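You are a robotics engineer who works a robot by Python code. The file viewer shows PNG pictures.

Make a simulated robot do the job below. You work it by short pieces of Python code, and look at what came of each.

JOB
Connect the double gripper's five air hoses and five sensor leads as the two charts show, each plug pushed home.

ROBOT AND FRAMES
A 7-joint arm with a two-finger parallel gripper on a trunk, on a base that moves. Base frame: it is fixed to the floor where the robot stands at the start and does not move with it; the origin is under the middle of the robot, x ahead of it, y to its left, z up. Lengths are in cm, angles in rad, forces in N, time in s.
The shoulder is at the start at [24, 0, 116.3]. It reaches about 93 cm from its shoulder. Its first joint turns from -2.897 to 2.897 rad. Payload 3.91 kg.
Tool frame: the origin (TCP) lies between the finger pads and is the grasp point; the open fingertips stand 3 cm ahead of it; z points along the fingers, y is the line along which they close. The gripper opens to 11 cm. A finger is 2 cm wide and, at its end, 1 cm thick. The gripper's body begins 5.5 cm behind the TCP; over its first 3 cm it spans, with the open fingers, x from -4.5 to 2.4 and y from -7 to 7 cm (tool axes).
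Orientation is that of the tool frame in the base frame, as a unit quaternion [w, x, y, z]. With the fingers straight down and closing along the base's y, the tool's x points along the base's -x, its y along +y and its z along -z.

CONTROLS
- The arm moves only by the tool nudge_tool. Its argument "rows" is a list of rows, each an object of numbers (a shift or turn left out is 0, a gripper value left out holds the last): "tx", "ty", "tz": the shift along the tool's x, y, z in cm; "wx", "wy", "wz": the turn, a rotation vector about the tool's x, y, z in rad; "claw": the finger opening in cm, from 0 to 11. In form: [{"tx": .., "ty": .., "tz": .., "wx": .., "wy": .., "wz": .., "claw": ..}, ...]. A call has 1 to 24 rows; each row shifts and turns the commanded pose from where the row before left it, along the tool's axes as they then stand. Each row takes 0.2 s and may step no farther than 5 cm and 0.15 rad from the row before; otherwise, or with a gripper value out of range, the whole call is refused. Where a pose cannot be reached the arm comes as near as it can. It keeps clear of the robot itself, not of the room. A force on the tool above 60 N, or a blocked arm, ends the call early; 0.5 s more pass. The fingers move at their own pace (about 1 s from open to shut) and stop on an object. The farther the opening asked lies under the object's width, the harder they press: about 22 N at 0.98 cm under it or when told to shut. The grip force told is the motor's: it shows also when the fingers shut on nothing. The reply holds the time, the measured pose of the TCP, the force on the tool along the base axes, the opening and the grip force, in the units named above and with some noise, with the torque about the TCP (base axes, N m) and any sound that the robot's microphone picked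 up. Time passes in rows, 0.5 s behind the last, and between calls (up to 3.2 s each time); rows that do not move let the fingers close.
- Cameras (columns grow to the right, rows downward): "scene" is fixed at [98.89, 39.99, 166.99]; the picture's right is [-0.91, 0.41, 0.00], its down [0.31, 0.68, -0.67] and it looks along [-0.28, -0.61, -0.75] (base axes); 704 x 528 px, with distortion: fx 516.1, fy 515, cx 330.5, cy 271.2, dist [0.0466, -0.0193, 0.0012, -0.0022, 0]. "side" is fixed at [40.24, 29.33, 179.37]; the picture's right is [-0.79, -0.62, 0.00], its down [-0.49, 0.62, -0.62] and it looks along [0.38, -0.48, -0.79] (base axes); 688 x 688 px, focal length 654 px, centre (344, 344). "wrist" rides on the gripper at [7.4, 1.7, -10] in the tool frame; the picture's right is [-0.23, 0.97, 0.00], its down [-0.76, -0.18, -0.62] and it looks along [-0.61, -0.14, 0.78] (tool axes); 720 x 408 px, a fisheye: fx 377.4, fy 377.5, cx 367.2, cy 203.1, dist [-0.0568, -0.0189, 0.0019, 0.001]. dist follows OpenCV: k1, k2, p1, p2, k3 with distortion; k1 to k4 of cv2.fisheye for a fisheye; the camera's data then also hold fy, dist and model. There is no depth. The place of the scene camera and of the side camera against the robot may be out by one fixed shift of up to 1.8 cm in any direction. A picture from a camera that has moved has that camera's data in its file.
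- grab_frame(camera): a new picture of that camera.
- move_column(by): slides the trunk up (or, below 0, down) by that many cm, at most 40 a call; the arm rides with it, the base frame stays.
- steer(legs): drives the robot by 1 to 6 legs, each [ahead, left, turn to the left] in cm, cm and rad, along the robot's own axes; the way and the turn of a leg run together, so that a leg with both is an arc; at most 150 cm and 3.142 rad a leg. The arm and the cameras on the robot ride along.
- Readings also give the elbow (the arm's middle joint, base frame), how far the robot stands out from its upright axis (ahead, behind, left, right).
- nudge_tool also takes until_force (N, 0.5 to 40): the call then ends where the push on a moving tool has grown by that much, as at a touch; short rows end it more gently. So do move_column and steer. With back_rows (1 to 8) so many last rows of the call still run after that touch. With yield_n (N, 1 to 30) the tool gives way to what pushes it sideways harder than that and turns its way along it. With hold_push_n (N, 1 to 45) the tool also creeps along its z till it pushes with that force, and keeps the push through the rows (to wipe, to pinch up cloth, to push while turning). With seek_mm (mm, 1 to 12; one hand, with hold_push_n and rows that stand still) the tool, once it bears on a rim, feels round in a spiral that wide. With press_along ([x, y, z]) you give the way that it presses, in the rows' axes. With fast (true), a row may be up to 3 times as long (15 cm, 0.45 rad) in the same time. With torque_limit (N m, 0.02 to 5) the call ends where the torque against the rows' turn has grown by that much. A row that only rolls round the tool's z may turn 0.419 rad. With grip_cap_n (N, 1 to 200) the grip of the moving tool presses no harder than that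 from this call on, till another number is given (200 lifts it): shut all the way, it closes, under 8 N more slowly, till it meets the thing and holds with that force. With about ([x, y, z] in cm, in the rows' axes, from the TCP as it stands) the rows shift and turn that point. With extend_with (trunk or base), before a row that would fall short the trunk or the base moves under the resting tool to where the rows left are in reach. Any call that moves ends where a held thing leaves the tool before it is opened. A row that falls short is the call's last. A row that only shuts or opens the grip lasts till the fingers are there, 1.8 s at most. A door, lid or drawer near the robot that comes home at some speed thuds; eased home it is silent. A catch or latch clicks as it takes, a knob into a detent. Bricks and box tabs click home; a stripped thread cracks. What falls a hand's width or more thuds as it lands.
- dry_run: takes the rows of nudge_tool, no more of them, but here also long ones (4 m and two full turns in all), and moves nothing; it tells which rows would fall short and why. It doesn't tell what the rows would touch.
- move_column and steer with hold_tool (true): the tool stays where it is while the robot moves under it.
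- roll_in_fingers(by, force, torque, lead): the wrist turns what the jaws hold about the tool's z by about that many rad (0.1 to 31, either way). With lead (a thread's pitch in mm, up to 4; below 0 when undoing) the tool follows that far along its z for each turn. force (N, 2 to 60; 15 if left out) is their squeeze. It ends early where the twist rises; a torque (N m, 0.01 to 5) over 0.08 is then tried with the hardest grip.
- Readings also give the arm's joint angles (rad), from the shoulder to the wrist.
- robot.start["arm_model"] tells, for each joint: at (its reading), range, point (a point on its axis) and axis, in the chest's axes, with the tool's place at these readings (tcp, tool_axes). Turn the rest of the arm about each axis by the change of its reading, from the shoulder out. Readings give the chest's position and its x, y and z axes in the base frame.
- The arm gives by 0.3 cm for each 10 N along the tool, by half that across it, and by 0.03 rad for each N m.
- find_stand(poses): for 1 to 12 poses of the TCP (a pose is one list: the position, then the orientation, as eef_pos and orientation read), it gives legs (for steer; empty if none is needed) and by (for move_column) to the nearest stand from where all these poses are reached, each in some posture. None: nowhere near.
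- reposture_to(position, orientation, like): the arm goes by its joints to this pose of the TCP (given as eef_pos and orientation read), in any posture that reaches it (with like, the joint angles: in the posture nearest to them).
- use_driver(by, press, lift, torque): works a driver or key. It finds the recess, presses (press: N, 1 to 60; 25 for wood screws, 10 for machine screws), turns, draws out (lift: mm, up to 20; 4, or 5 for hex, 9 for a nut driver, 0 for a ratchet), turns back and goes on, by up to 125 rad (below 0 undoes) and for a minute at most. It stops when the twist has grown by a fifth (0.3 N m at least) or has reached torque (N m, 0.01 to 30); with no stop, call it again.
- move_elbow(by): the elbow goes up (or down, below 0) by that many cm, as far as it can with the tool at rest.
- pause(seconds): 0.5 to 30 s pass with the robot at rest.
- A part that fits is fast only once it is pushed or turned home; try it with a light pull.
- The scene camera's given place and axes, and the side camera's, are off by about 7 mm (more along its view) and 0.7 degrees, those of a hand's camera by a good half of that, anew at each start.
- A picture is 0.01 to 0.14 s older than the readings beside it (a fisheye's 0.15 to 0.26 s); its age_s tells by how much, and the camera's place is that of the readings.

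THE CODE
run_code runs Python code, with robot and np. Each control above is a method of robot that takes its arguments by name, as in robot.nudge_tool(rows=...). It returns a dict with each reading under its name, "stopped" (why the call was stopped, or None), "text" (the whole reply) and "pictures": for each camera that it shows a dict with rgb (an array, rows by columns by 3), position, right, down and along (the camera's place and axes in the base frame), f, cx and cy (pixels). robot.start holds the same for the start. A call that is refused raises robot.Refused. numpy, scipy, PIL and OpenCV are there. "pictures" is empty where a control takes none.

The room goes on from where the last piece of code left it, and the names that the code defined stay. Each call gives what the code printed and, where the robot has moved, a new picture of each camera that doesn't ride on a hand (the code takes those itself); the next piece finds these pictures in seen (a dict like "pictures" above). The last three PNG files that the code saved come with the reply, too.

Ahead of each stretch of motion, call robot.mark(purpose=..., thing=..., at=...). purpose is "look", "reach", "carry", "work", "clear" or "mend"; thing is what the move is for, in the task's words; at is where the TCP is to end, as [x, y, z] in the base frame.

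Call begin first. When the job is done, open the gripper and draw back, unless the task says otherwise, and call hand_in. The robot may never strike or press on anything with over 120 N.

Request:
begin()

```text
The code runs in /workdir/runs/start0.
time_s: 0.0
eef_pos: [40.6, -38.17, 121.11]
orientation: [0.0, 0.0, 1.0, -0.001]
ft_force: [-0.8, 0.0, 0.2]
wrist_torque: [0.03, 0.03, -0.01]
gripper_width: 11.01
finger_force: 0.2
joint angles: [0.168, 1.864, 1.101, 1.859, 1.133, 1.909, 0.969]
elbow: [57.21, -8.83, 128.03]
trunk travel left (down, up): [-67.8, 0.4]
robot x, y, heading: [0.08, 0.04, 0.003]
stands out: [64.2, 34.0, 34.0, 45.2]
chest position: [14.07, -0.01, 116.31]
chest axes: [[1.0, 0.0, 0.0], [0.0, 1.0, 0.0], [0.0, 0.0, 1.0]]
at 0 s; pictures: scene, side
```

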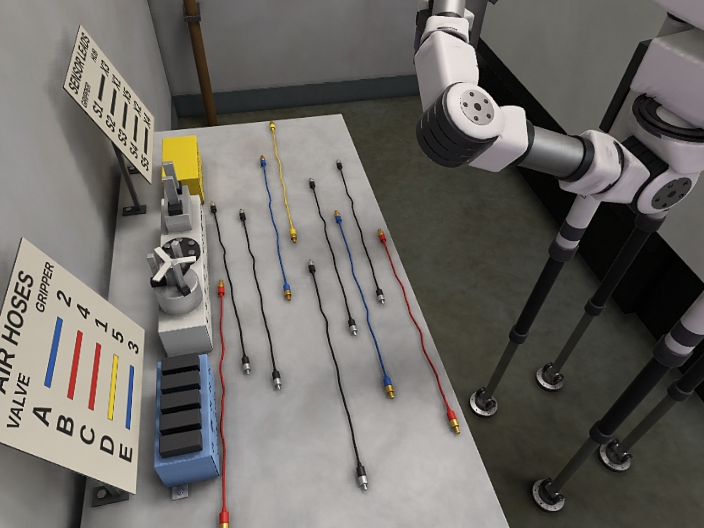

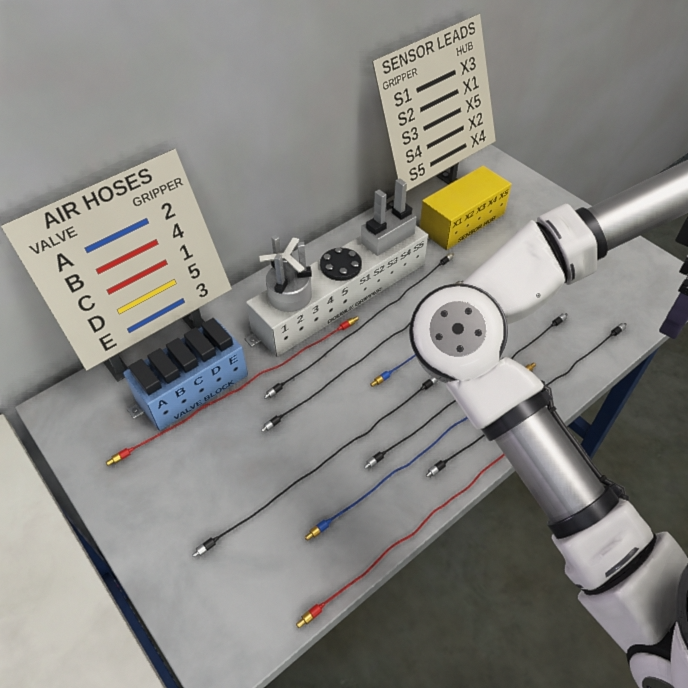

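```python
import numpy as np, cv2, json
from PIL import Image
S=robot.start
print({k:(v if k not in('pictures',) else None) for k,v in S.items()})
for k,p in S['pictures'].items():
    print(k,{a:b for a,b in p.items() if a!='rgb'})
def save(img,name,scale=1,box=None):
    im=img
    if box is not None: im=im[box[1]:box[3],box[0]:box[2]]
    if scale!=1: im=cv2.resize(im,None,fx=scale,fy=scale,interpolation=cv2.INTER_CUBIC)
    Image.fromarray(im).save(name)
w=robot.grab_frame(camera='wrist')
print(w.keys()); 
p=w['pictures']['wrist'];print({a:b for a,b in p.items() if a!='rgb'})
save(S['pictures']['scene']['rgb'],'a.png',2)
save(S['pictures']['side']['rgb'],'b.png',2)
save(p['rgb'],'c.png',2)
```

```text
{'stopped': None, 'text': 'time_s: 0.0\neef_pos: [40.6, -38.17, 121.11]\norientation: [0.0, 0.0, 1.0, -0.001]\nft_force: [-0.8, 0.0, 0.2]\nwrist_torque: [0.03, 0.03, -0.01]\ngripper_width: 11.01\nfinger_force: 0.2\njoint angles: [0.168, 1.864, 1.101, 1.859, 1.133, 1.909, 0.969]\nelbow: [57.21, -8.83, 128.03]\ntrunk travel left (down, up): [-67.8, 0.4]\nrobot x, y, heading: [0.08, 0.04, 0.003]\nstands out: [64.2, 34.0, 34.0, 45.2]\nchest position: [14.07, -0.01, 116.31]\nchest axes: [[1.0, 0.0, 0.0], [0.0, 1.0, 0.0], [0.0, 0.0, 1.0]]', 'time_s': 0.0, 'eef_pos': [40.6, -38.17, 121.11], 'orientation': [0.0, 0.0, 1.0, -0.001], 'ft_force': [-0.8, 0.0, 0.2], 'wrist_torque': [0.03, 0.03, -0.01], 'gripper_width': 11.01, 'finger_force': 0.2, 'joint angles': [0.168, 1.864, 1.101, 1.859, 1.133, 1.909, 0.969], 'elbow': [57.21, -8.83, 128.03], 'trunk travel left (down, up)': [-67.8, 0.4], 'robot x, y, heading': [0.08, 0.04, 0.003], 'stands out': [64.2, 34.0, 34.0, 45.2], 'chest position': [14.07, -0.01, 116.31], 'chest axes': [[1.0, 0.0, 0.0], [0.0, 1.0, 0.0], [0.0, 0.0, 1.0]], 'pictures':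 None, 'arm_model': {'at': [0.16685, 1.86314, 1.10218, 1.85965, 1.13342, 1.90904, 0.96918], 'range': [[-2.86234, 2.86234], [-1.15192, 2.16421], [-2.56563, 2.56563], [0.03491, 2.56563], [-2.86234, 2.86234], [-2.00713, 2.00713], [-3.00197, 3.00197]], 'point': [[10.0, 0.0, 10.0], [10.0, 0.0, 0.0], [20.2, -1.72, 3.11], [43.02, -8.75, 11.9], [39.78, -19.11, 17.14], [26.71, -38.14, 25.28], [26.7, -38.14, 18.28]], 'axis': [[0.0, 0.0, -1.0], [-0.1661, -0.9861, 0.0], [0.9442, -0.1591, 0.2883], [0.1786, -0.4881, -0.8543], [-0.5341, -0.7773, 0.3325], [0.8242, -0.5663, 0.0001], [-0.0004, -0.0006, -1.0]], 'slides': [False, False, False, False, False, False, False], 'tcp': [26.7, -38.15, 4.78], 'tool_axes': [[-1.0, 0.0004, 0.0004], [0.0004, 1.0, -0.0006], [-0.0004, -0.0006, -1.0]]}}
scene {'position': array([ 98.89,  39.99, 166.99]), 'right': array([-0.9103,  0.414 ,  0.    ]), 'down': array([ 0.3086,  0.6785, -0.6666]), 'along': array([-0.276 , -0.6068, -0.7454]), 'f': 516.1, 'cx': 330.5, 'cy': 271.2, 'fy': 515.0, 'dist': array([ 0.0466, -0.0193,  0.0012, -0.0022,  0.    ]), 'model': 'radial', 'age_s': 0.105}
wrist {'position': array([ 33.33, -36.42, 131.04]), 'right': array([ 0.227 ,  0.9739, -0.0014]), 'down': array([ 0.7631, -0.177 ,  0.6216]), 'along': array([ 0.6052, -0.1421, -0.7833]), 'f': 377.4, 'cx': 367.2, 'cy': 203.1, 'fy': 377.5, 'dist': array([-0.0568, -0.0189,  0.0019,  0.001 ]), 'model': 'fisheye', 'age_s': 0.218}
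side {'position': array([ 40.24,  29.33, 179.37]), 'right': array([-0.7856, -0.6187,  0.    ]), 'down': array([-0.4878,  0.6194, -0.6151]), 'along': array([ 0.3805, -0.4832, -0.7885]), 'f': 654.0, 'cx': 344.0, 'cy': 344.0, 'age_s': 0.066}
dict_keys(['stopped', 'text', 'taken', 'pictures'])
{'position': array([ 33.33, -36.42, 131.04]), 'right': array([ 0.227 ,  0.9739, -0.0014]), 'down': array([ 0.7631, -0.177 ,  0.6216]), 'along': array([ 0.6052, -0.1421, -0.7833]), 'f': 377.4, 'cx': 367.2, 'cy': 203.1, 'fy': 377.5, 'dist': array([-0.0568, -0.0189,  0.0019,  0.001 ]), 'model': 'fisheye', 'age_s': 0.218}
at 0 s; pictures: a.png, b.png, c.png
```

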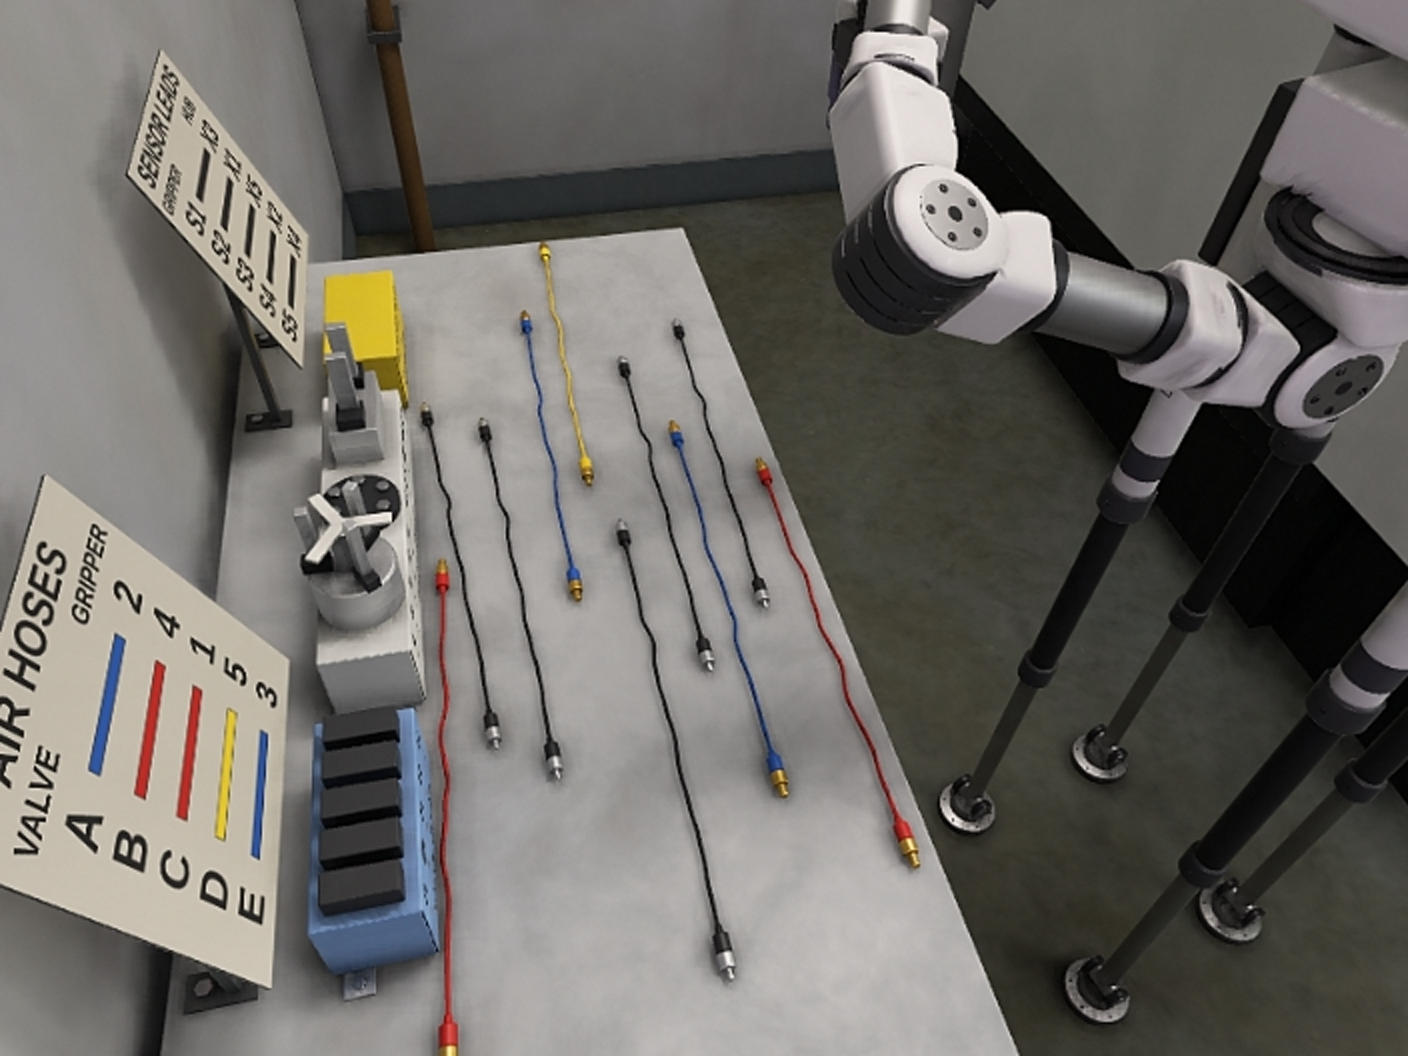

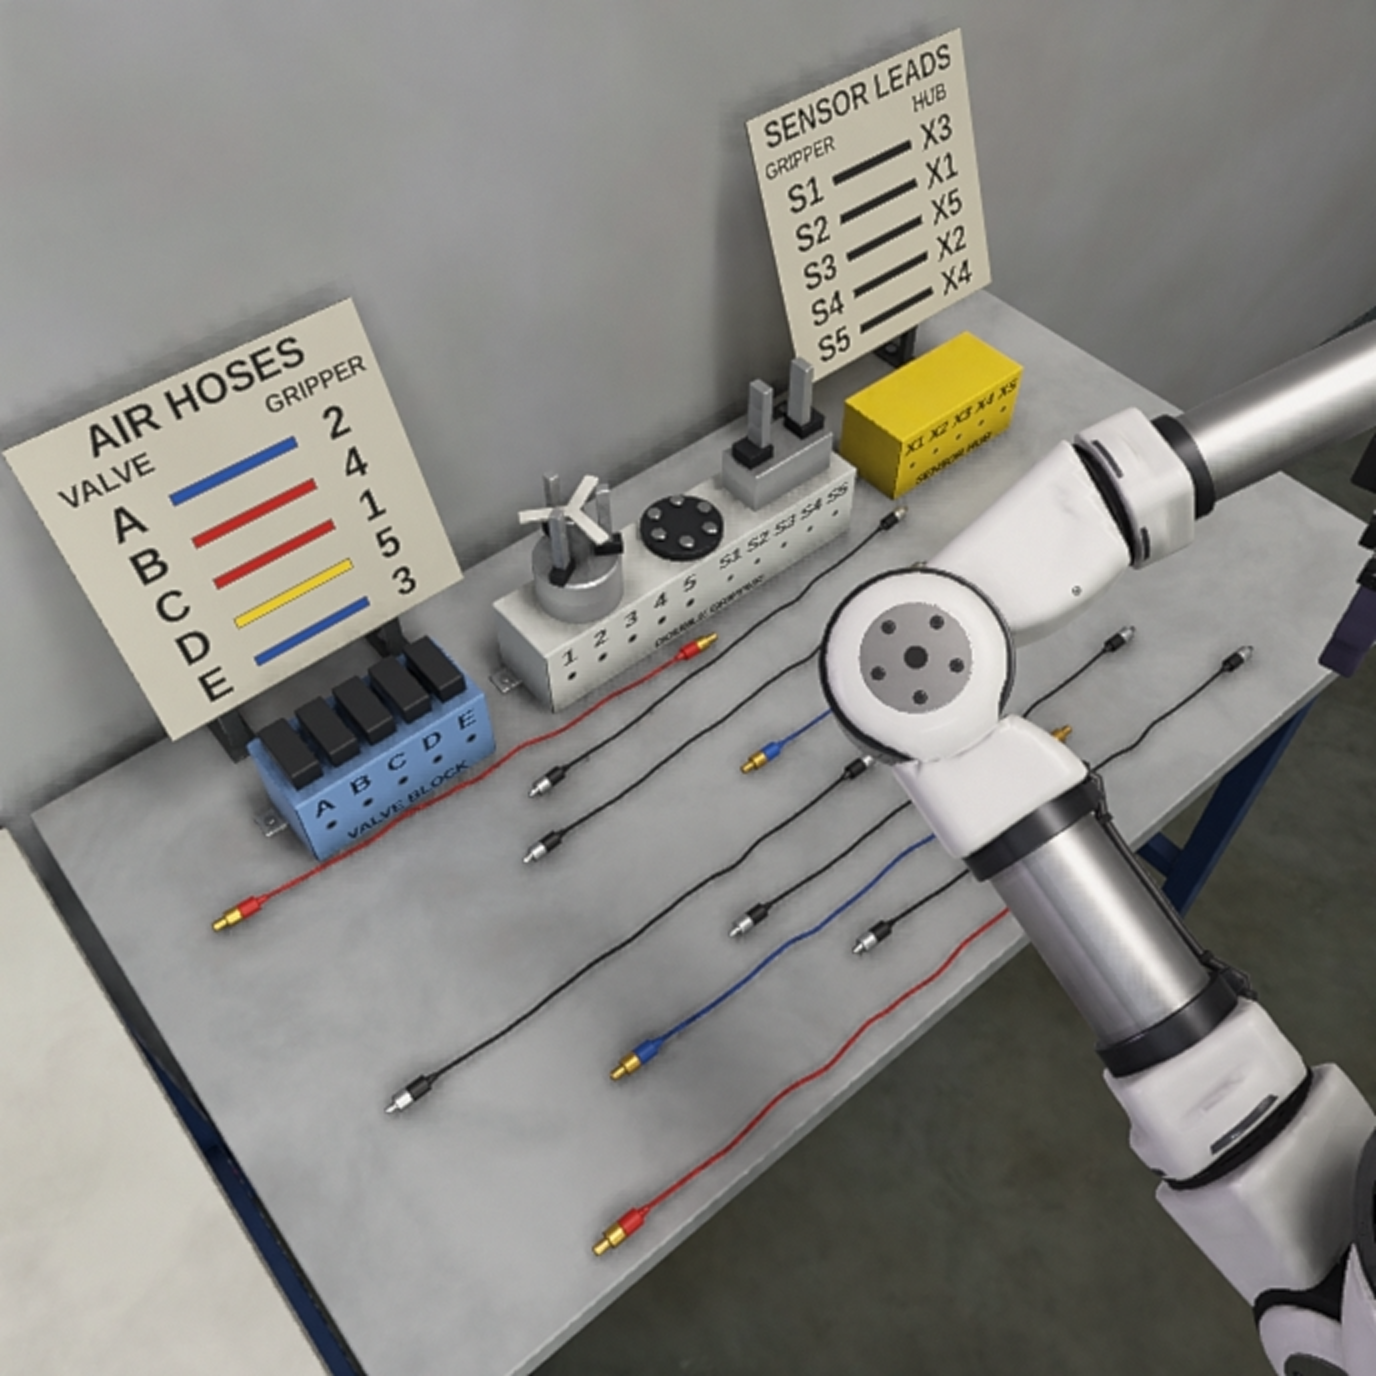

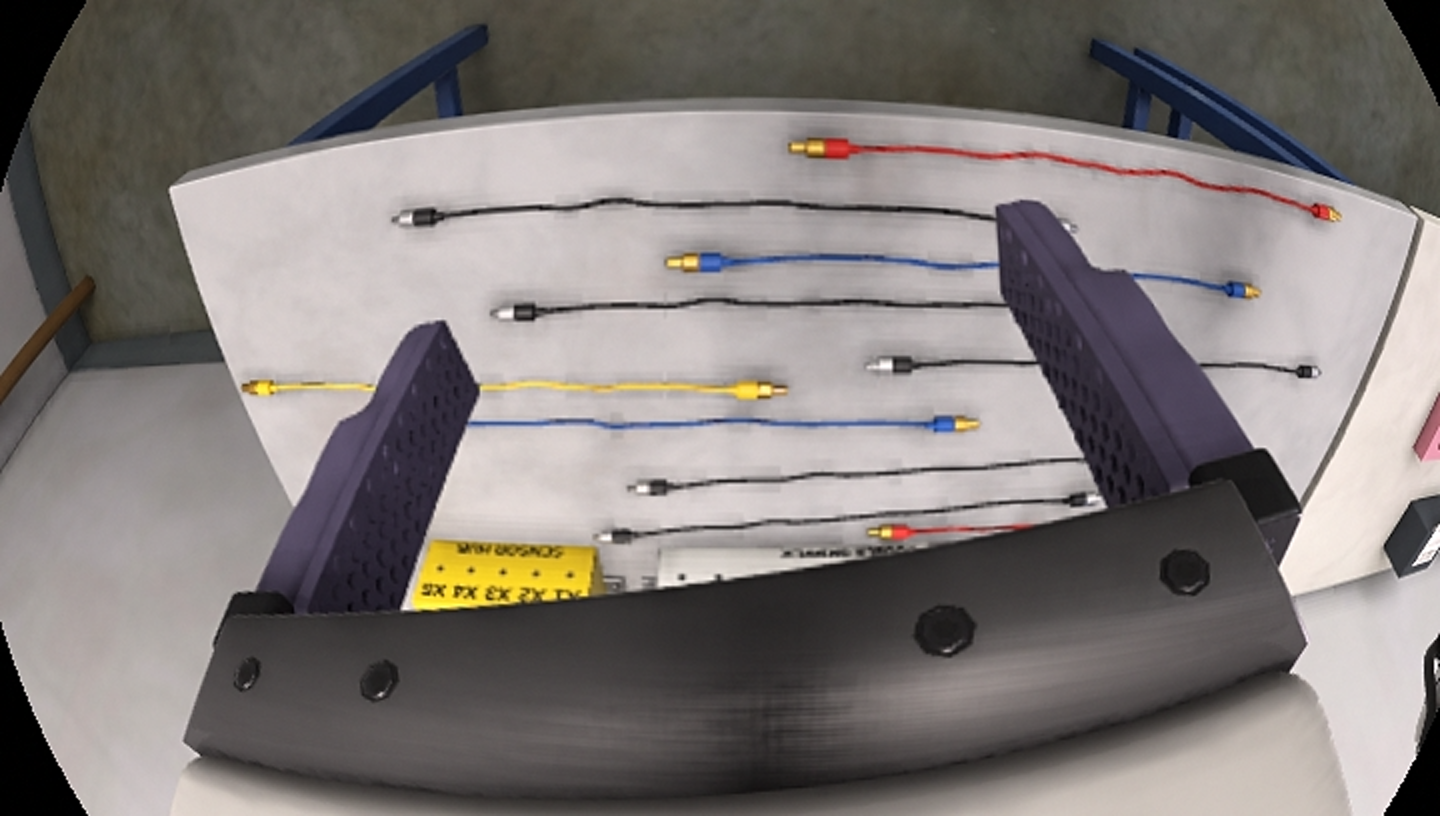

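```python
def avg(cam,n=8):
    ims=[];
    for i in range(n):
        p=robot.grab_frame(camera=cam)['pictures'][cam]; ims.append(p['rgb'].astype(np.float32))
    p=dict(p); p['rgb']=np.clip(np.mean(ims,0)+.5,0,255).astype(np.uint8); return p
P0={c:avg(c) for c in ('scene','side','wrist')}
save(P0['side']['rgb'],'a.png',6,(110,290,330,450))
save(P0['side']['rgb'],'b.png',6,(240,200,470,370))
save(P0['side']['rgb'],'c.png',7,(360,120,540,280))
print(robot.grab_frame(camera='side')['text'])
```

```text
taken
at 0 s; pictures: a.png, b.png, c.png
```

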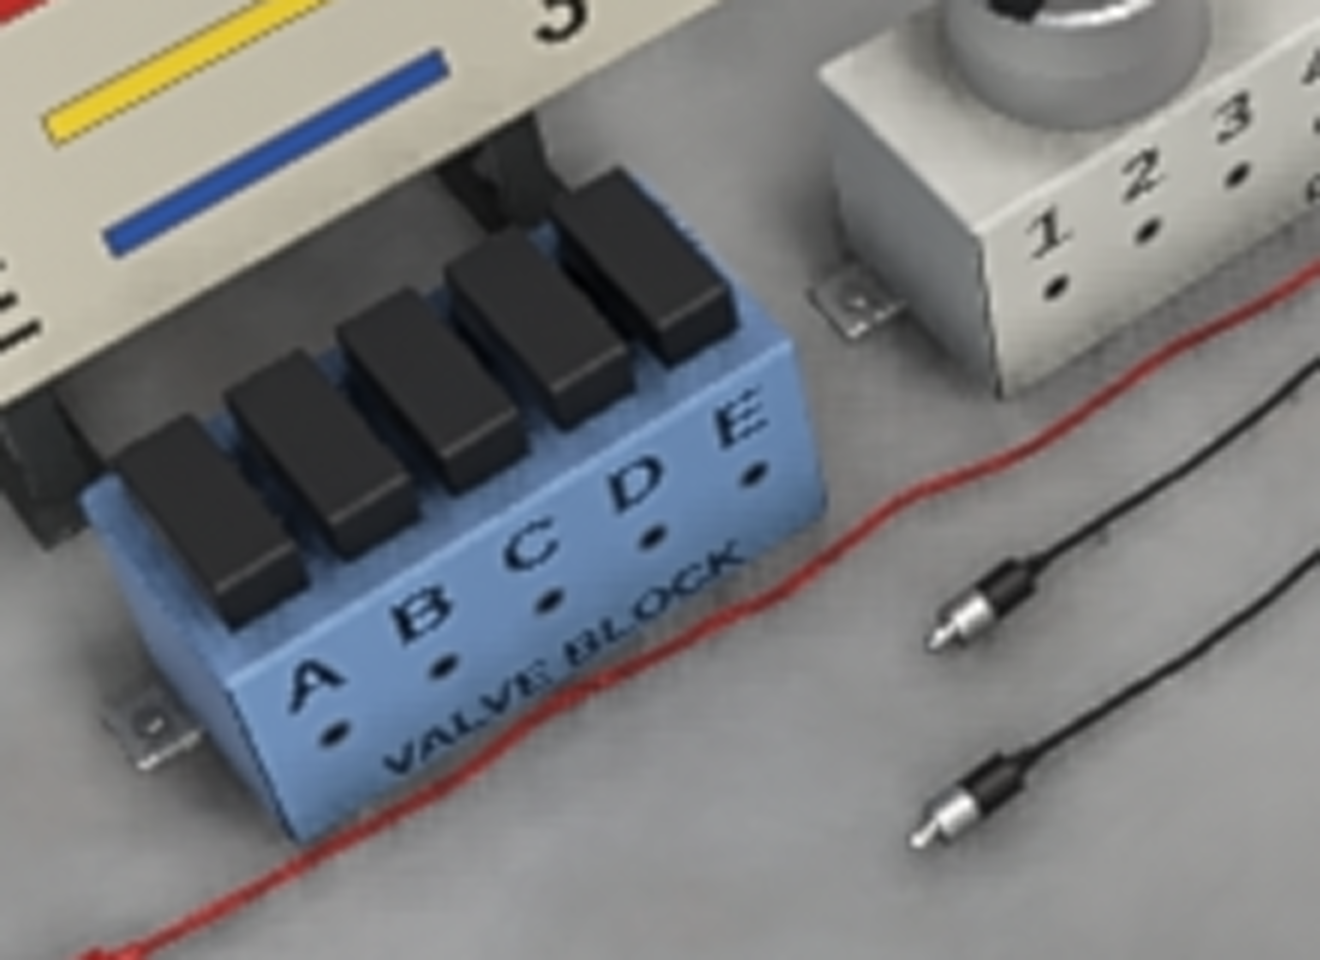

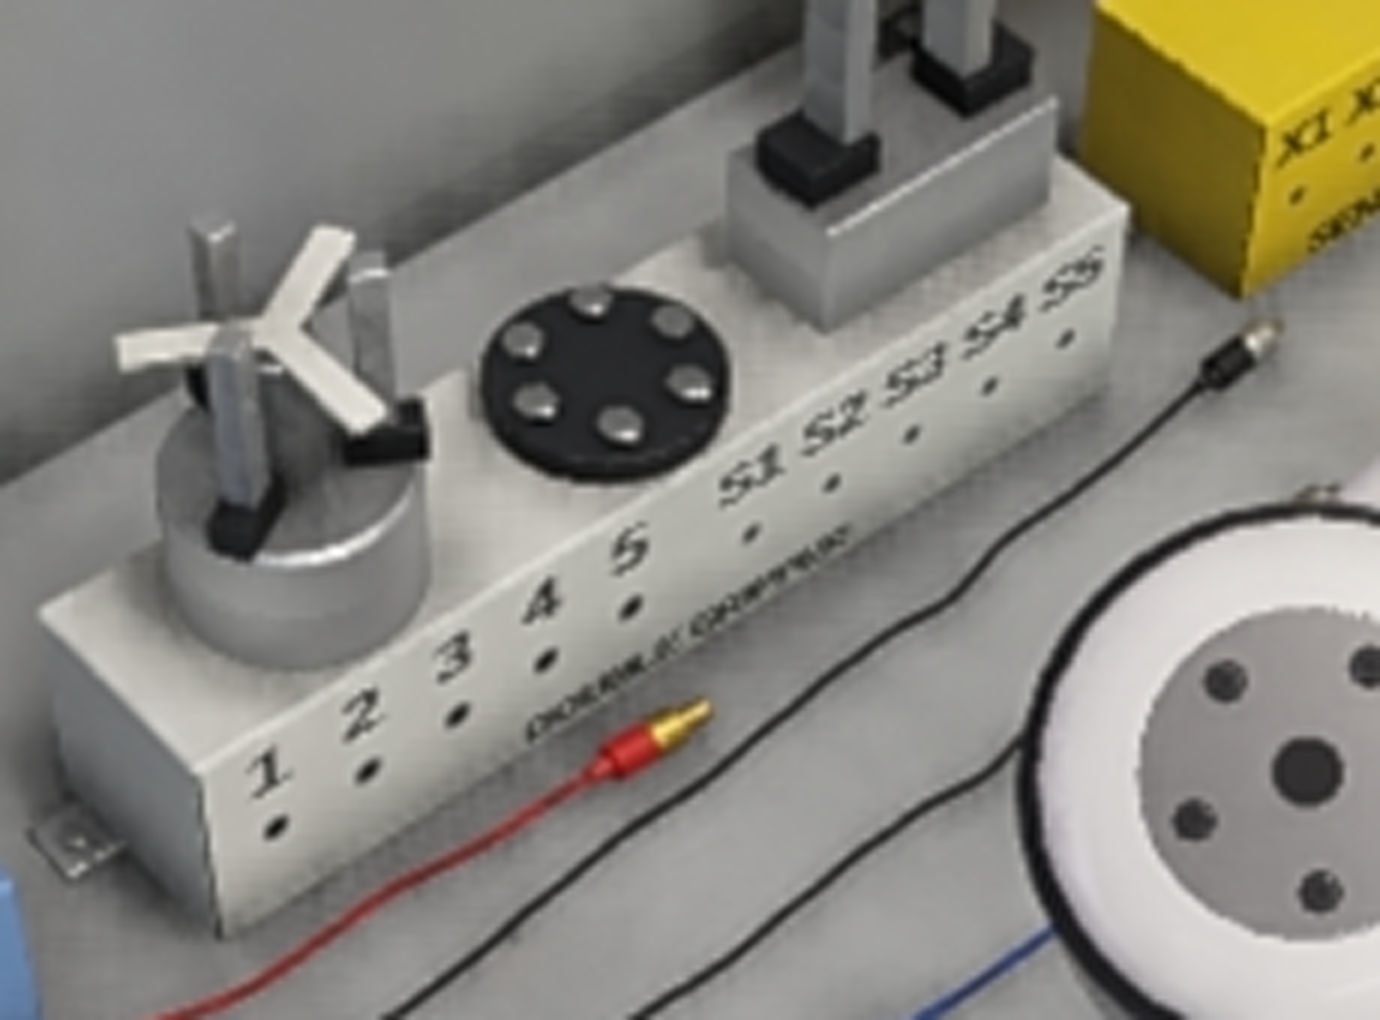

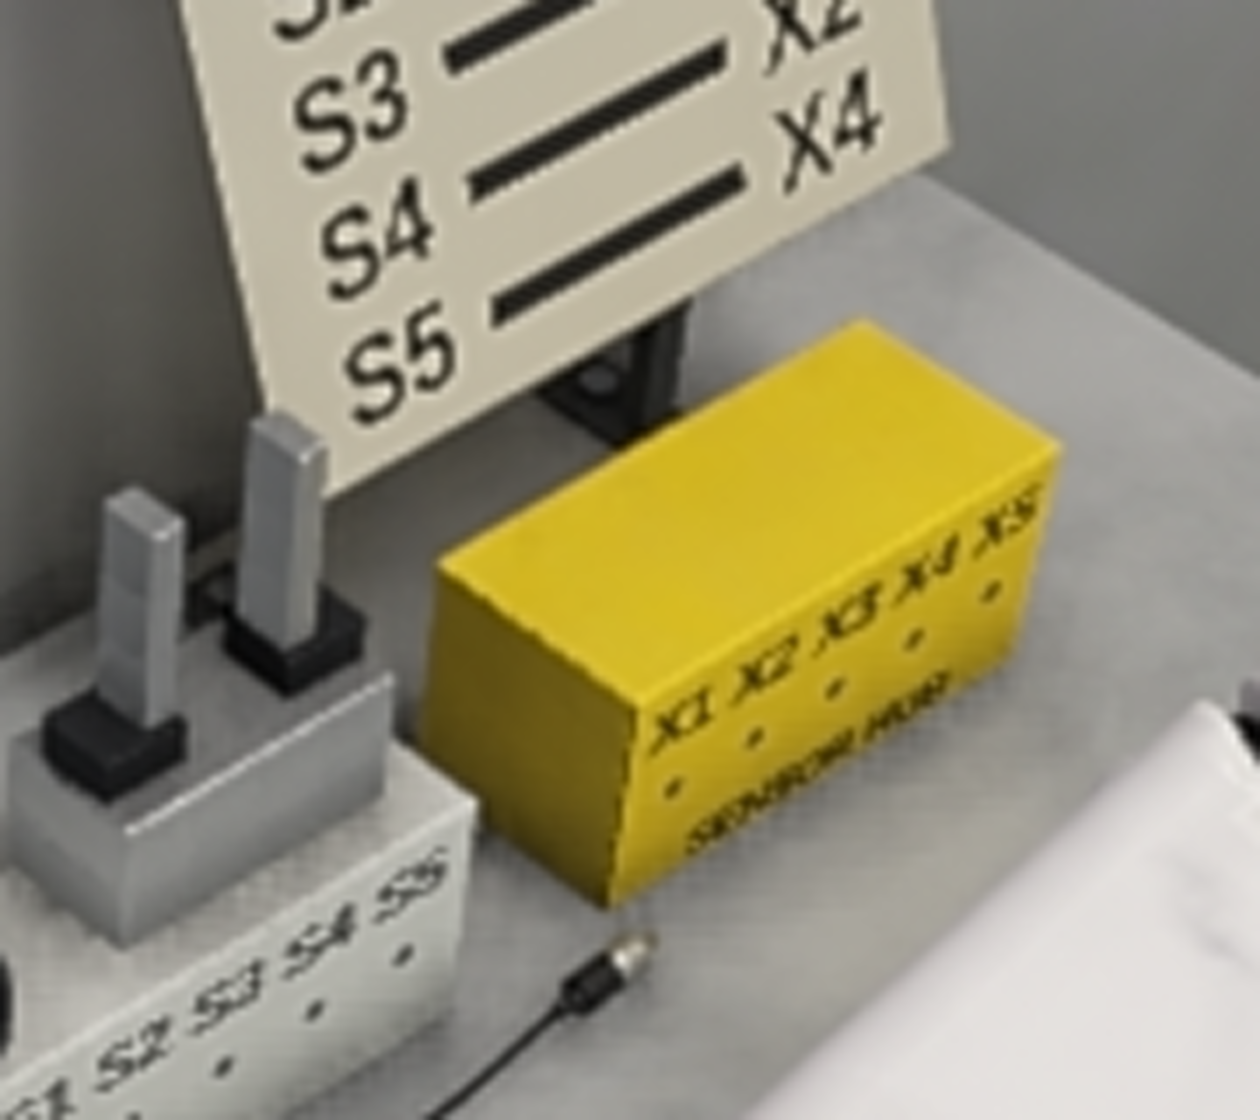

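```python
from scipy.spatial.transform import Rotation as Rot
from scipy.optimize import least_squares
np.set_printoptions(precision=2,suppress=True,linewidth=160)
def camR(p):
    R=np.array([p['right'],p['down'],p['along']],float)
    U,_,Vt=np.linalg.svd(R); return U@Vt
def Kof(p): return np.array([[p['f'],0,p['cx']],[0,p.get('fy',p['f']),p['cy']],[0,0,1.]])
def ray(p,uv):
    uv=np.array(uv,float).reshape(-1,1,2)
    m=p.get('model')
    if m=='fisheye': n=cv2.fisheye.undistortPoints(uv,Kof(p),np.array(p['dist'],float))
    elif m=='radial': n=cv2.undistortPoints(uv,Kof(p),np.array(p['dist'],float))
    else: n=cv2.undistortPoints(uv,Kof(p),np.zeros(5))
    n=n.reshape(-1,2); d=np.c_[n,np.ones(len(n))]@camR(p)
    d/=np.linalg.norm(d,axis=1)[:,None]
    return d if len(d)>1 else d[0]
def proj(p,X):
    X=np.array(X,float).reshape(-1,3); c=(X-p['position'])@camR(p).T
    m=p.get('model')
    if m=='fisheye':
        r=np.hypot(c[:,0],c[:,1]); th=np.arctan2(r,c[:,2]); k=p['dist']
        td=th*(1+k[0]*th**2+k[1]*th**4+k[2]*th**6+k[3]*th**8)
        s=td/np.maximum(r,1e-9)
        u=np.c_[p['f']*c[:,0]*s+p['cx'],p['fy']*c[:,1]*s+p['cy']]
    else:
        u=cv2.projectPoints(c.reshape(-1,1,3),np.zeros(3),np.zeros(3),Kof(p),np.array(p.get('dist',np.zeros(5)),float))[0].reshape(-1,2)
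    return u if len(u)>1 else u[0]
def tri(obs):
    A=np.zeros((3,3));b=np.zeros(3)
    for p,uv in obs:
        d=ray(p,uv);M=np.eye(3)-np.outer(d,d);A+=M;b+=M@p['position']
    X=np.linalg.solve(A,b)
    return X,[float(np.round(np.linalg.norm(proj(p,X)-uv),1)) for p,uv in obs]
def onplane(p,uv,ax,val):
    d=ray(p,uv);t=(val-p['position'][ax])/d[...,ax]; return p['position']+(d.T*t).T
sc,sd,wr=P0['scene'],P0['side'],P0['wrist']
h=lambda a,b:((a+.5)/2-.5,(b+.5)/2-.5)
pts={'red1 L':[(sc,h(914,866)),(sd,h(595,1251)),(wr,h(1341,216))],
'red1 R':[(sc,h(759,459)),(wr,h(789,148))],
'blk a L':[(sc,h(766,607)),(sd,h(854,951))],
'blk a R':[(sc,h(676,318)),(sd,h(1252,650)),(wr,h(392,219))],
'blue1 L':[(sc,h(785,796)),(sd,h(612,1077)),(wr,h(1260,292))],
'blue1 R':[(sc,h(673,421)),(sd,h(1071,730)),(wr,h(666,263))],
'blk b L':[(sc,h(711,670)),(sd,h(731,935))],
'blk b R':[(sc,h(622,356)),(sd,h(1134,629)),(wr,h(492,314))],
'blk c L':[(sc,h(731,980)),(sd,h(386,1111)),(wr,h(1322,373))],
'blk c R':[(sc,h(621,519)),(wr,h(866,366))],
'yel L':[(sc,h(589,485)),(wr,h(788,390))],
'yel R':[(sc,h(544,242)),(wr,h(242,388))],
'blue2 L':[(sc,h(577,601)),(sd,h(742,770)),(wr,h(979,424))],
'blk d L':[(sc,h(558,780)),(sd,h(525,861))],
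'blk d R':[(sc,h(483,417)),(wr,h(628,488))],
'blk e L':[(sc,h(495,749)),(sd,h(529,795))],
'blk e R':[(sc,h(425,402)),(sd,h(907,509)),(wr,h(597,538))],
'red2 R':[(sc,h(442,560)),(sd,h(717,637)),(wr,h(867,533))],
'valve FLbot':[(sc,h(440,951)),(sd,h(319,859))],
'grip FLbot':[(sc,h(426,698)),(sd,h(553,712))],
'grip FLtop':[(sc,h(412,650)),(sd,h(547,656))],
'hub FLtop':[(sc,h(399,354)),(sd,h(902,442))],
'hub FRtop':[(sc,h(391,270)),(sd,h(1023,367))],
'hub BRtop':[(sc,h(325,277)),(sd,h(967,331))],
'table FR':[(sc,h(682,228)),(sd,h(1280,473)),(wr,h(169,188))],
}
for k,o in pts.items(): print(k,*tri(o))
```

```text
red1 L [61.86 13.9  82.27] [7.4, 6.0, 4.1]
red1 R [ 50.73 -36.9   81.35] [1.4, 2.4]
blk a L [ 60.19 -18.23  79.71] [1.0, 1.3]
blk a R [ 47.66 -67.56  81.23] [1.4, 3.9, 2.3]
blue1 L [69.    3.55 82.26] [5.7, 5.2, 3.9]
blue1 R [ 57.05 -47.71  81.74] [2.1, 4.7, 3.2]
blk b L [ 69.2  -13.18  79.71] [0.4, 0.5]
blk b R [ 57.89 -62.5   81.63] [1.7, 4.2, 2.4]
blk c L [80.72 15.96 82.36] [6.8, 5.3, 3.2]
blk c R [ 69.9  -34.26  81.82] [1.2, 1.6]
yel L [ 71.09 -40.96  81.59] [1.3, 1.9]
yel R [ 58.04 -92.66  81.36] [0.9, 1.3]
blue2 L [ 78.18 -25.41  81.98] [3.4, 4.2, 3.6]
blk d L [87.76 -7.86 79.68] [0.1, 0.1]
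blk d R [ 78.72 -57.36  81.76] [0.9, 1.2]
blk e L [ 92.08 -13.18  79.95] [0.7, 0.8]
blk e R [ 84.22 -62.81  82.2 ] [1.5, 2.8, 2.3]
red2 R [ 89.57 -36.72  81.97] [2.6, 3.4, 2.3]
valve FLbot [102.13   3.04  79.76] [1.1, 1.1]
grip FLbot [ 96.48 -21.37  80.25] [0.5, 0.6]
grip FLtop [ 96.47 -21.48  88.34] [0.1, 0.1]
hub FLtop [ 86.2  -64.23  89.38] [0.7, 0.8]
hub FRtop [ 82.45 -82.56  89.16] [1.2, 1.5]
hub BRtop [ 90.63 -84.7   88.9 ] [0.9, 1.1]
table FR [ 44.33 -74.11  94.16] [13.1, 50.8, 60.0]
at 0 s; pictures: none, as the robot has not moved
```

```python
def crops(items,name,half=16,scale=8,cols=6):
    tiles=[]
    for p,uv,lab in items:
        u,v=int(round(uv[0])),int(round(uv[1]))
        im=cv2.copyMakeBorder(p['rgb'],half,half,half,half,cv2.BORDER_CONSTANT)[v:v+2*half,u:u+2*half]
        im=cv2.resize(im,None,fx=scale,fy=scale,interpolation=cv2.INTER_CUBIC).copy()
        cv2.putText(im,f'{lab} {u-half},{v-half}',(3,14),cv2.FONT_HERSHEY_SIMPLEX,.45,(0,255,0),1)
        tiles.append(im)
    while len(tiles)%cols: tiles.append(tiles[0]*0)
    Image.fromarray(np.vstack([np.hstack(tiles[i:i+cols]) for i in range(0,len(tiles),cols)])).save(name)
save(wr['rgb'],'a.png',8,(320,55,480,150))
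save(wr['rgb'],'b.png',6,(190,220,430,320))
save(sc['rgb'],'c.png',5,(130,120,280,380))
```

```text
at 0 s; pictures: a.png, b.png, c.png
```

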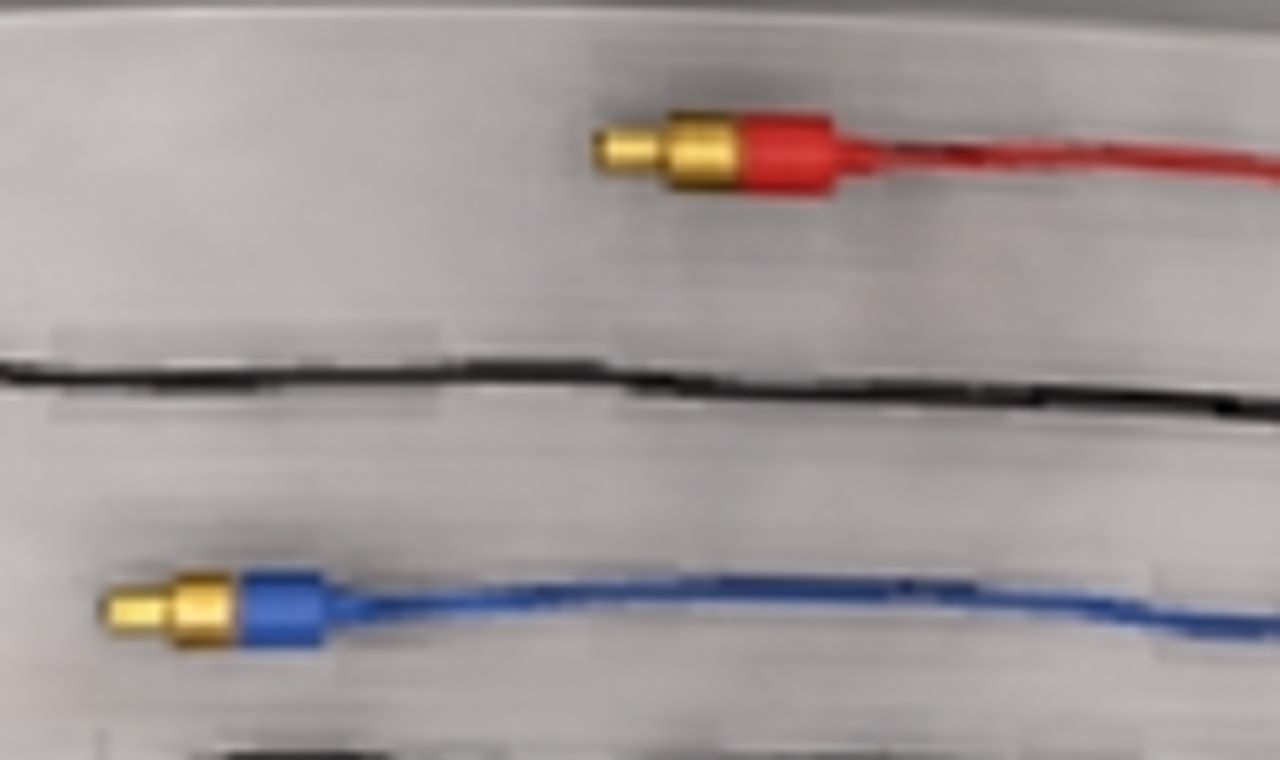

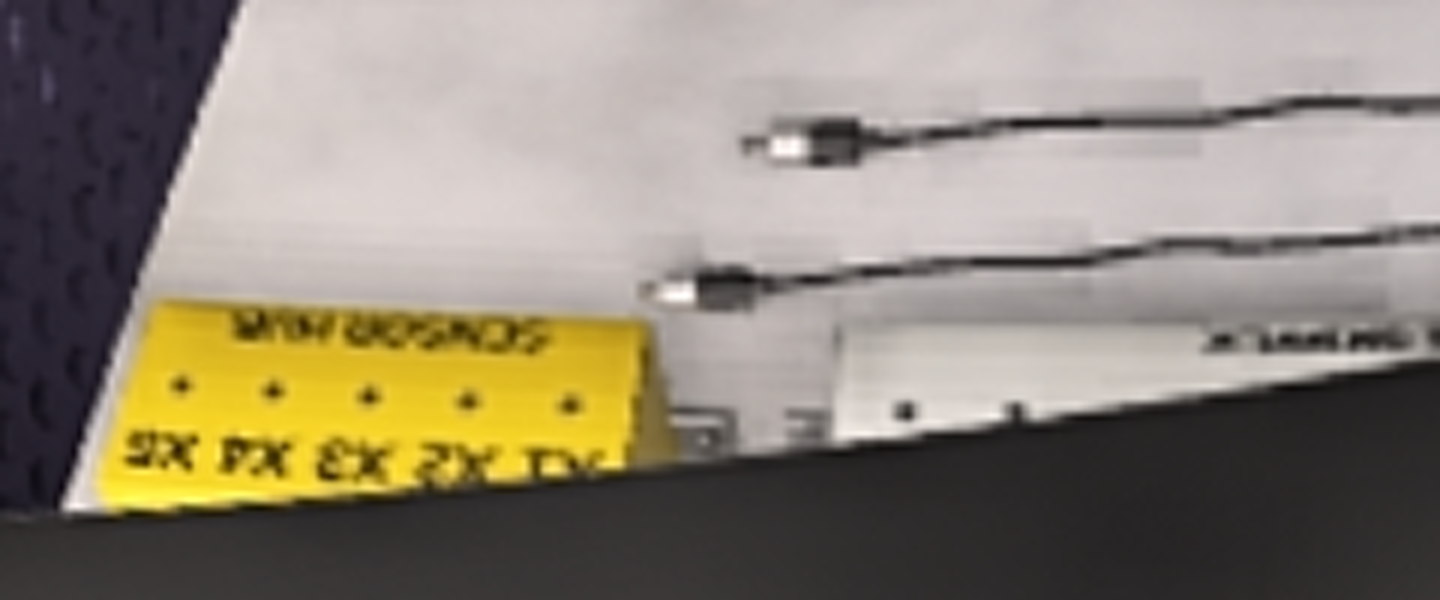

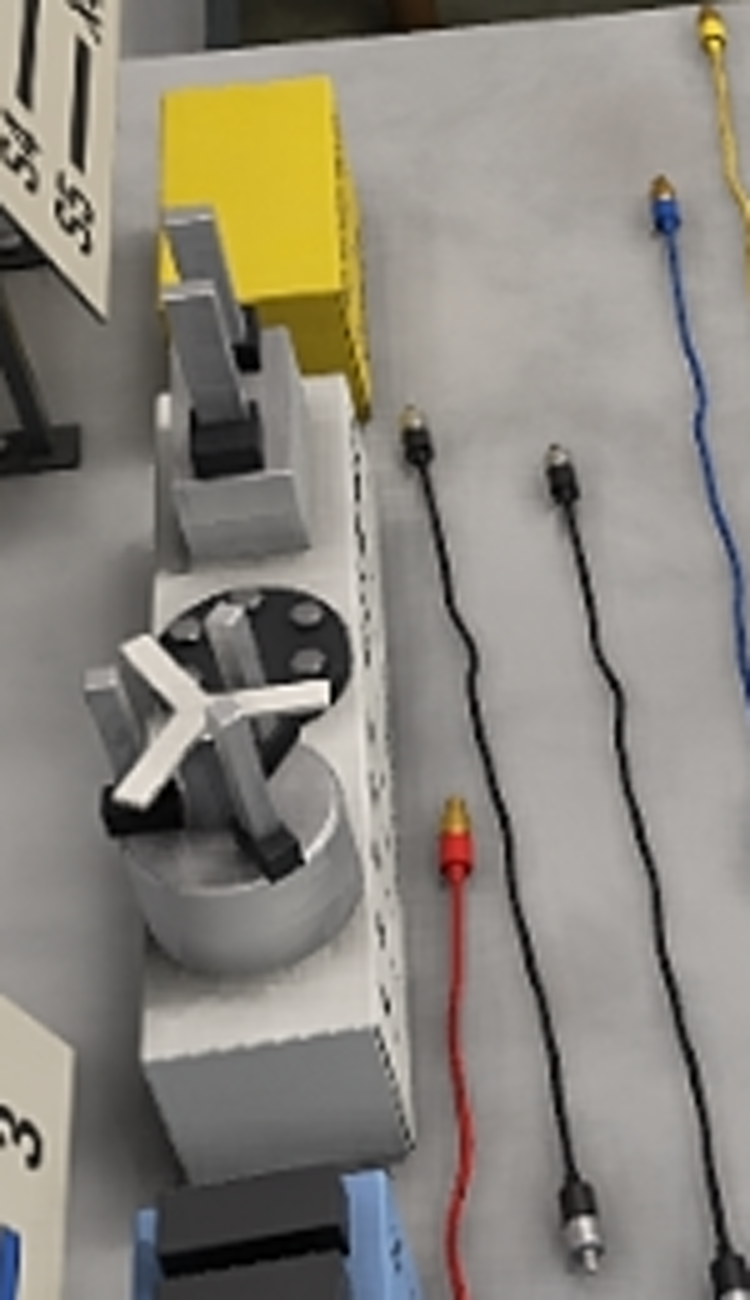

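```python
def score(im,col):
    f=im.astype(np.float32);R,G,B=f[...,0],f[...,1],f[...,2];s=R+G+B+30
    if col=='red': return (R-1.0*np.maximum(G,B))/(R+25)>0.45
    if col=='blue': return (B-R)/(B+25)>0.38
    if col=='yellow': return ((G-B)/(G+25)>0.5)&(G>0.82*R)
    if col=='black': return f.max(2)<85
def boot(p,uv,col,rad,half=14,sc_=6):
    u,v=int(round(uv[0])),int(round(uv[1]))
    im=cv2.copyMakeBorder(p['rgb'],half,half,half,half,cv2.BORDER_REPLICATE)[v:v+2*half,u:u+2*half]
    im=cv2.resize(im,None,fx=sc_,fy=sc_,interpolation=cv2.INTER_CUBIC)
    m=score(im,col).astype(np.uint8)
    k=int(rad*sc_*2)|1
    m=cv2.morphologyEx(m,cv2.MORPH_CLOSE,np.ones((7,7),np.uint8))
    m=cv2.morphologyEx(m,cv2.MORPH_OPEN,cv2.getStructuringElement(cv2.MORPH_ELLIPSE,(k,k)))
    n,lab,st,ce=cv2.connectedComponentsWithStats(m)
    if n<2: return None
    i=1+np.argmin(np.linalg.norm(ce[1:]-half*sc_,axis=1))
    return (ce[i]+.5)/sc_-.5+[u-half,v-half]
def hole(p,uv,half=4,sig=None):
    g=p['rgb'].astype(np.float32).mean(2); u,v=np.round(uv).astype(int)
    w=g[v-half:v+half+1,u-half:u+half+1]; j=np.unravel_index(np.argmin(cv2.GaussianBlur(w,(0,0),.8)),w.shape); v+=j[0]-half;u+=j[1]-half
    w=g[v-half:v+half+1,u-half:u+half+1]; yy,xx=np.mgrid[-half:half+1,-half:half+1]
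    bg=np.median(np.r_[w[0],w[-1],w[:,0],w[:,-1]]); a=np.clip(bg-w-0.25*(bg-w.min()),0,None)
    return np.array([u+(a*xx).sum()/a.sum(),v+(a*yy).sum()/a.sum()])
B={ # name: colour, scene, side, wrist (2x picture coordinates)
'red1L':('red',(903,831),(631,1224),(1323,212)),'red1R':('red',(765,478),None,(836,149)),
'aL':('black',(759,585),(881,932),None),'aR':('black',(679,331),(1232,663),(425,217)),
'blue1L':('blue',(775,763),(647,1051),(1236,289)),'blue1R':('blue',(677,439),None,(711,263)),
'bL':('black',(703,646),(757,915),None),'bR':('black',(625,369),(1114,643),(525,313)),
'cL':('black',(722,943),(421,1087),(1304,371)),'cR':('black',(624,538),(856,770),(901,365)),
'yelL':('yellow',(586,464),None,(746,390)),'yelR':('yellow',(546,257),None,(265,387)),
'blue2L':('blue',(573,577),(771,751),(943,424)),'blue2R':('blue',(526,326),None,None),
'dL':('black',(553,751),(551,842),None),'dR':('black',(485,434),None,(658,488)),
'eL':('black',(491,722),(555,776),(1078,499)),'eR':('black',(427,418),(888,522),(622,537)),
'red2L':('red',(448,1034),(250,907),None),'red2R':('red',(442,582),(689,651),(899,532))}
OB={};it=[]
for k,(col,*uvs) in B.items():
    OB[k]=[]
    for cam,p,uv in zip(('scene','side','wrist'),(sc,sd,wr),uvs):
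        if uv is None: continue
        c=boot(p,h(*uv),col,2.0)
        if c is None: print('miss',k,cam);continue
        OB[k].append((cam,c))
        if np.linalg.norm(c-h(*uv))>1.2: print(k,cam,c-h(*uv))
z=lambda x0,y0,s:(lambda a,b:((a+.5)/s-.5+x0,(b+.5)/s-.5+y0))
za,zb,zc,zw=z(110,290,6),z(240,200,6),z(360,120,7),z(190,220,6)
H0={'A':za(334,735),'B':za(443,667),'C':za(548,602),'D':za(652,538),'E':za(753,474),'1':zb(274,827),'2':zb(367,771),'3':zb(456,715),'4':zb(544,660),'5':zb(630,607),
'S1':zb(751,533),'S2':zb(832,483),'S3':zb(911,434),'S4':zb(989,386),'S5':zb(1065,338),'X1':zc(673,788),'X2':zc(755,738),'X3':zc(835,687),'X4':zc(914,639),'X5':zc(990,592)}
for k,uv in H0.items(): OB[k]=[('side',hole(sd,uv,3))]
for k,uv in {'X1':zw(570,404),'X2':zw(467,401),'X3':zw(369,396),'X4':zw(273,390),'X5':zw(181,384),'S5':zw(905,411)}.items(): OB[k].append(('wrist',hole(wr,uv,3)))
cams={'scene':sc,'side':sd,'wrist':wr}
for k,o in OB.items():
    if len(o)>1: print(k,*tri([(cams[c],u) for c,u in o]))
```

```text
red1L side [ 0.61 -1.98]
red1L wrist [-1.54 -0.41]
red1R wrist [ 1.4  -0.31]
aL side [ 0.44 -1.26]
bL side [ 0.69 -1.27]
bR wrist [ 5.09 -0.6 ]
cL scene [-1.52 -1.38]
miss yelL scene
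miss yelR scene
yelR wrist [-1.23  0.14]
blue2L scene [-0.17 -2.08]
miss blue2R scene
dL scene [-0.99 -1.29]
dR wrist [ 0.86 -1.44]
eL scene [-0.51 -1.48]
eR wrist [ 0.84 -1.34]
red1L [61.1  10.59 82.26] [6.3, 5.4, 3.7]
red1R [ 51.51 -33.64  81.52] [2.2, 3.5]
aL [ 59.47 -21.4   79.75] [0.6, 0.8]
aR [ 48.55 -64.76  81.1 ] [1.6, 4.7, 3.0]
blue1L [68.25  0.08 82.27] [5.5, 4.8, 3.9]
blue1R [ 58.29 -44.15  81.36] [1.2, 2.0]
bL [ 68.63 -16.33  79.86] [0.1, 0.1]
bR [ 58.7  -59.17  81.88] [2.1, 5.4, 4.5]
cL [80.14 12.85 82.12] [6.8, 4.7, 3.4]
cR [ 70.27 -31.68  81.91] [3.0, 4.1, 3.9]
blue2L [ 77.26 -28.85  82.23] [3.4, 3.8, 3.9]
dL [ 87.21 -10.92  80.07] [0.8, 0.9]
dR [ 79.38 -54.54  81.45] [1.3, 1.7]
eL [ 90.93 -14.89  82.21] [4.5, 3.5, 3.4]
eR [ 84.89 -60.29  81.67] [1.4, 3.0, 2.6]
red2L [103.23   9.7   79.98] [2.6, 2.4]
red2R [ 90.46 -33.45  82.12] [2.9, 3.2, 2.9]
S5 [ 87.42 -54.46  86.03] [1.3, 1.3]
X1 [ 85.13 -65.25  85.99] [1.3, 1.4]
X2 [ 84.39 -68.7   85.96] [1.4, 1.4]
X3 [ 83.72 -72.18  85.86] [1.4, 1.4]
X4 [ 82.95 -75.63  85.87] [1.5, 1.5]
X5 [ 82.24 -79.1   85.82] [1.4, 1.4]
at 0 s; pictures: none, as the robot has not moved
```

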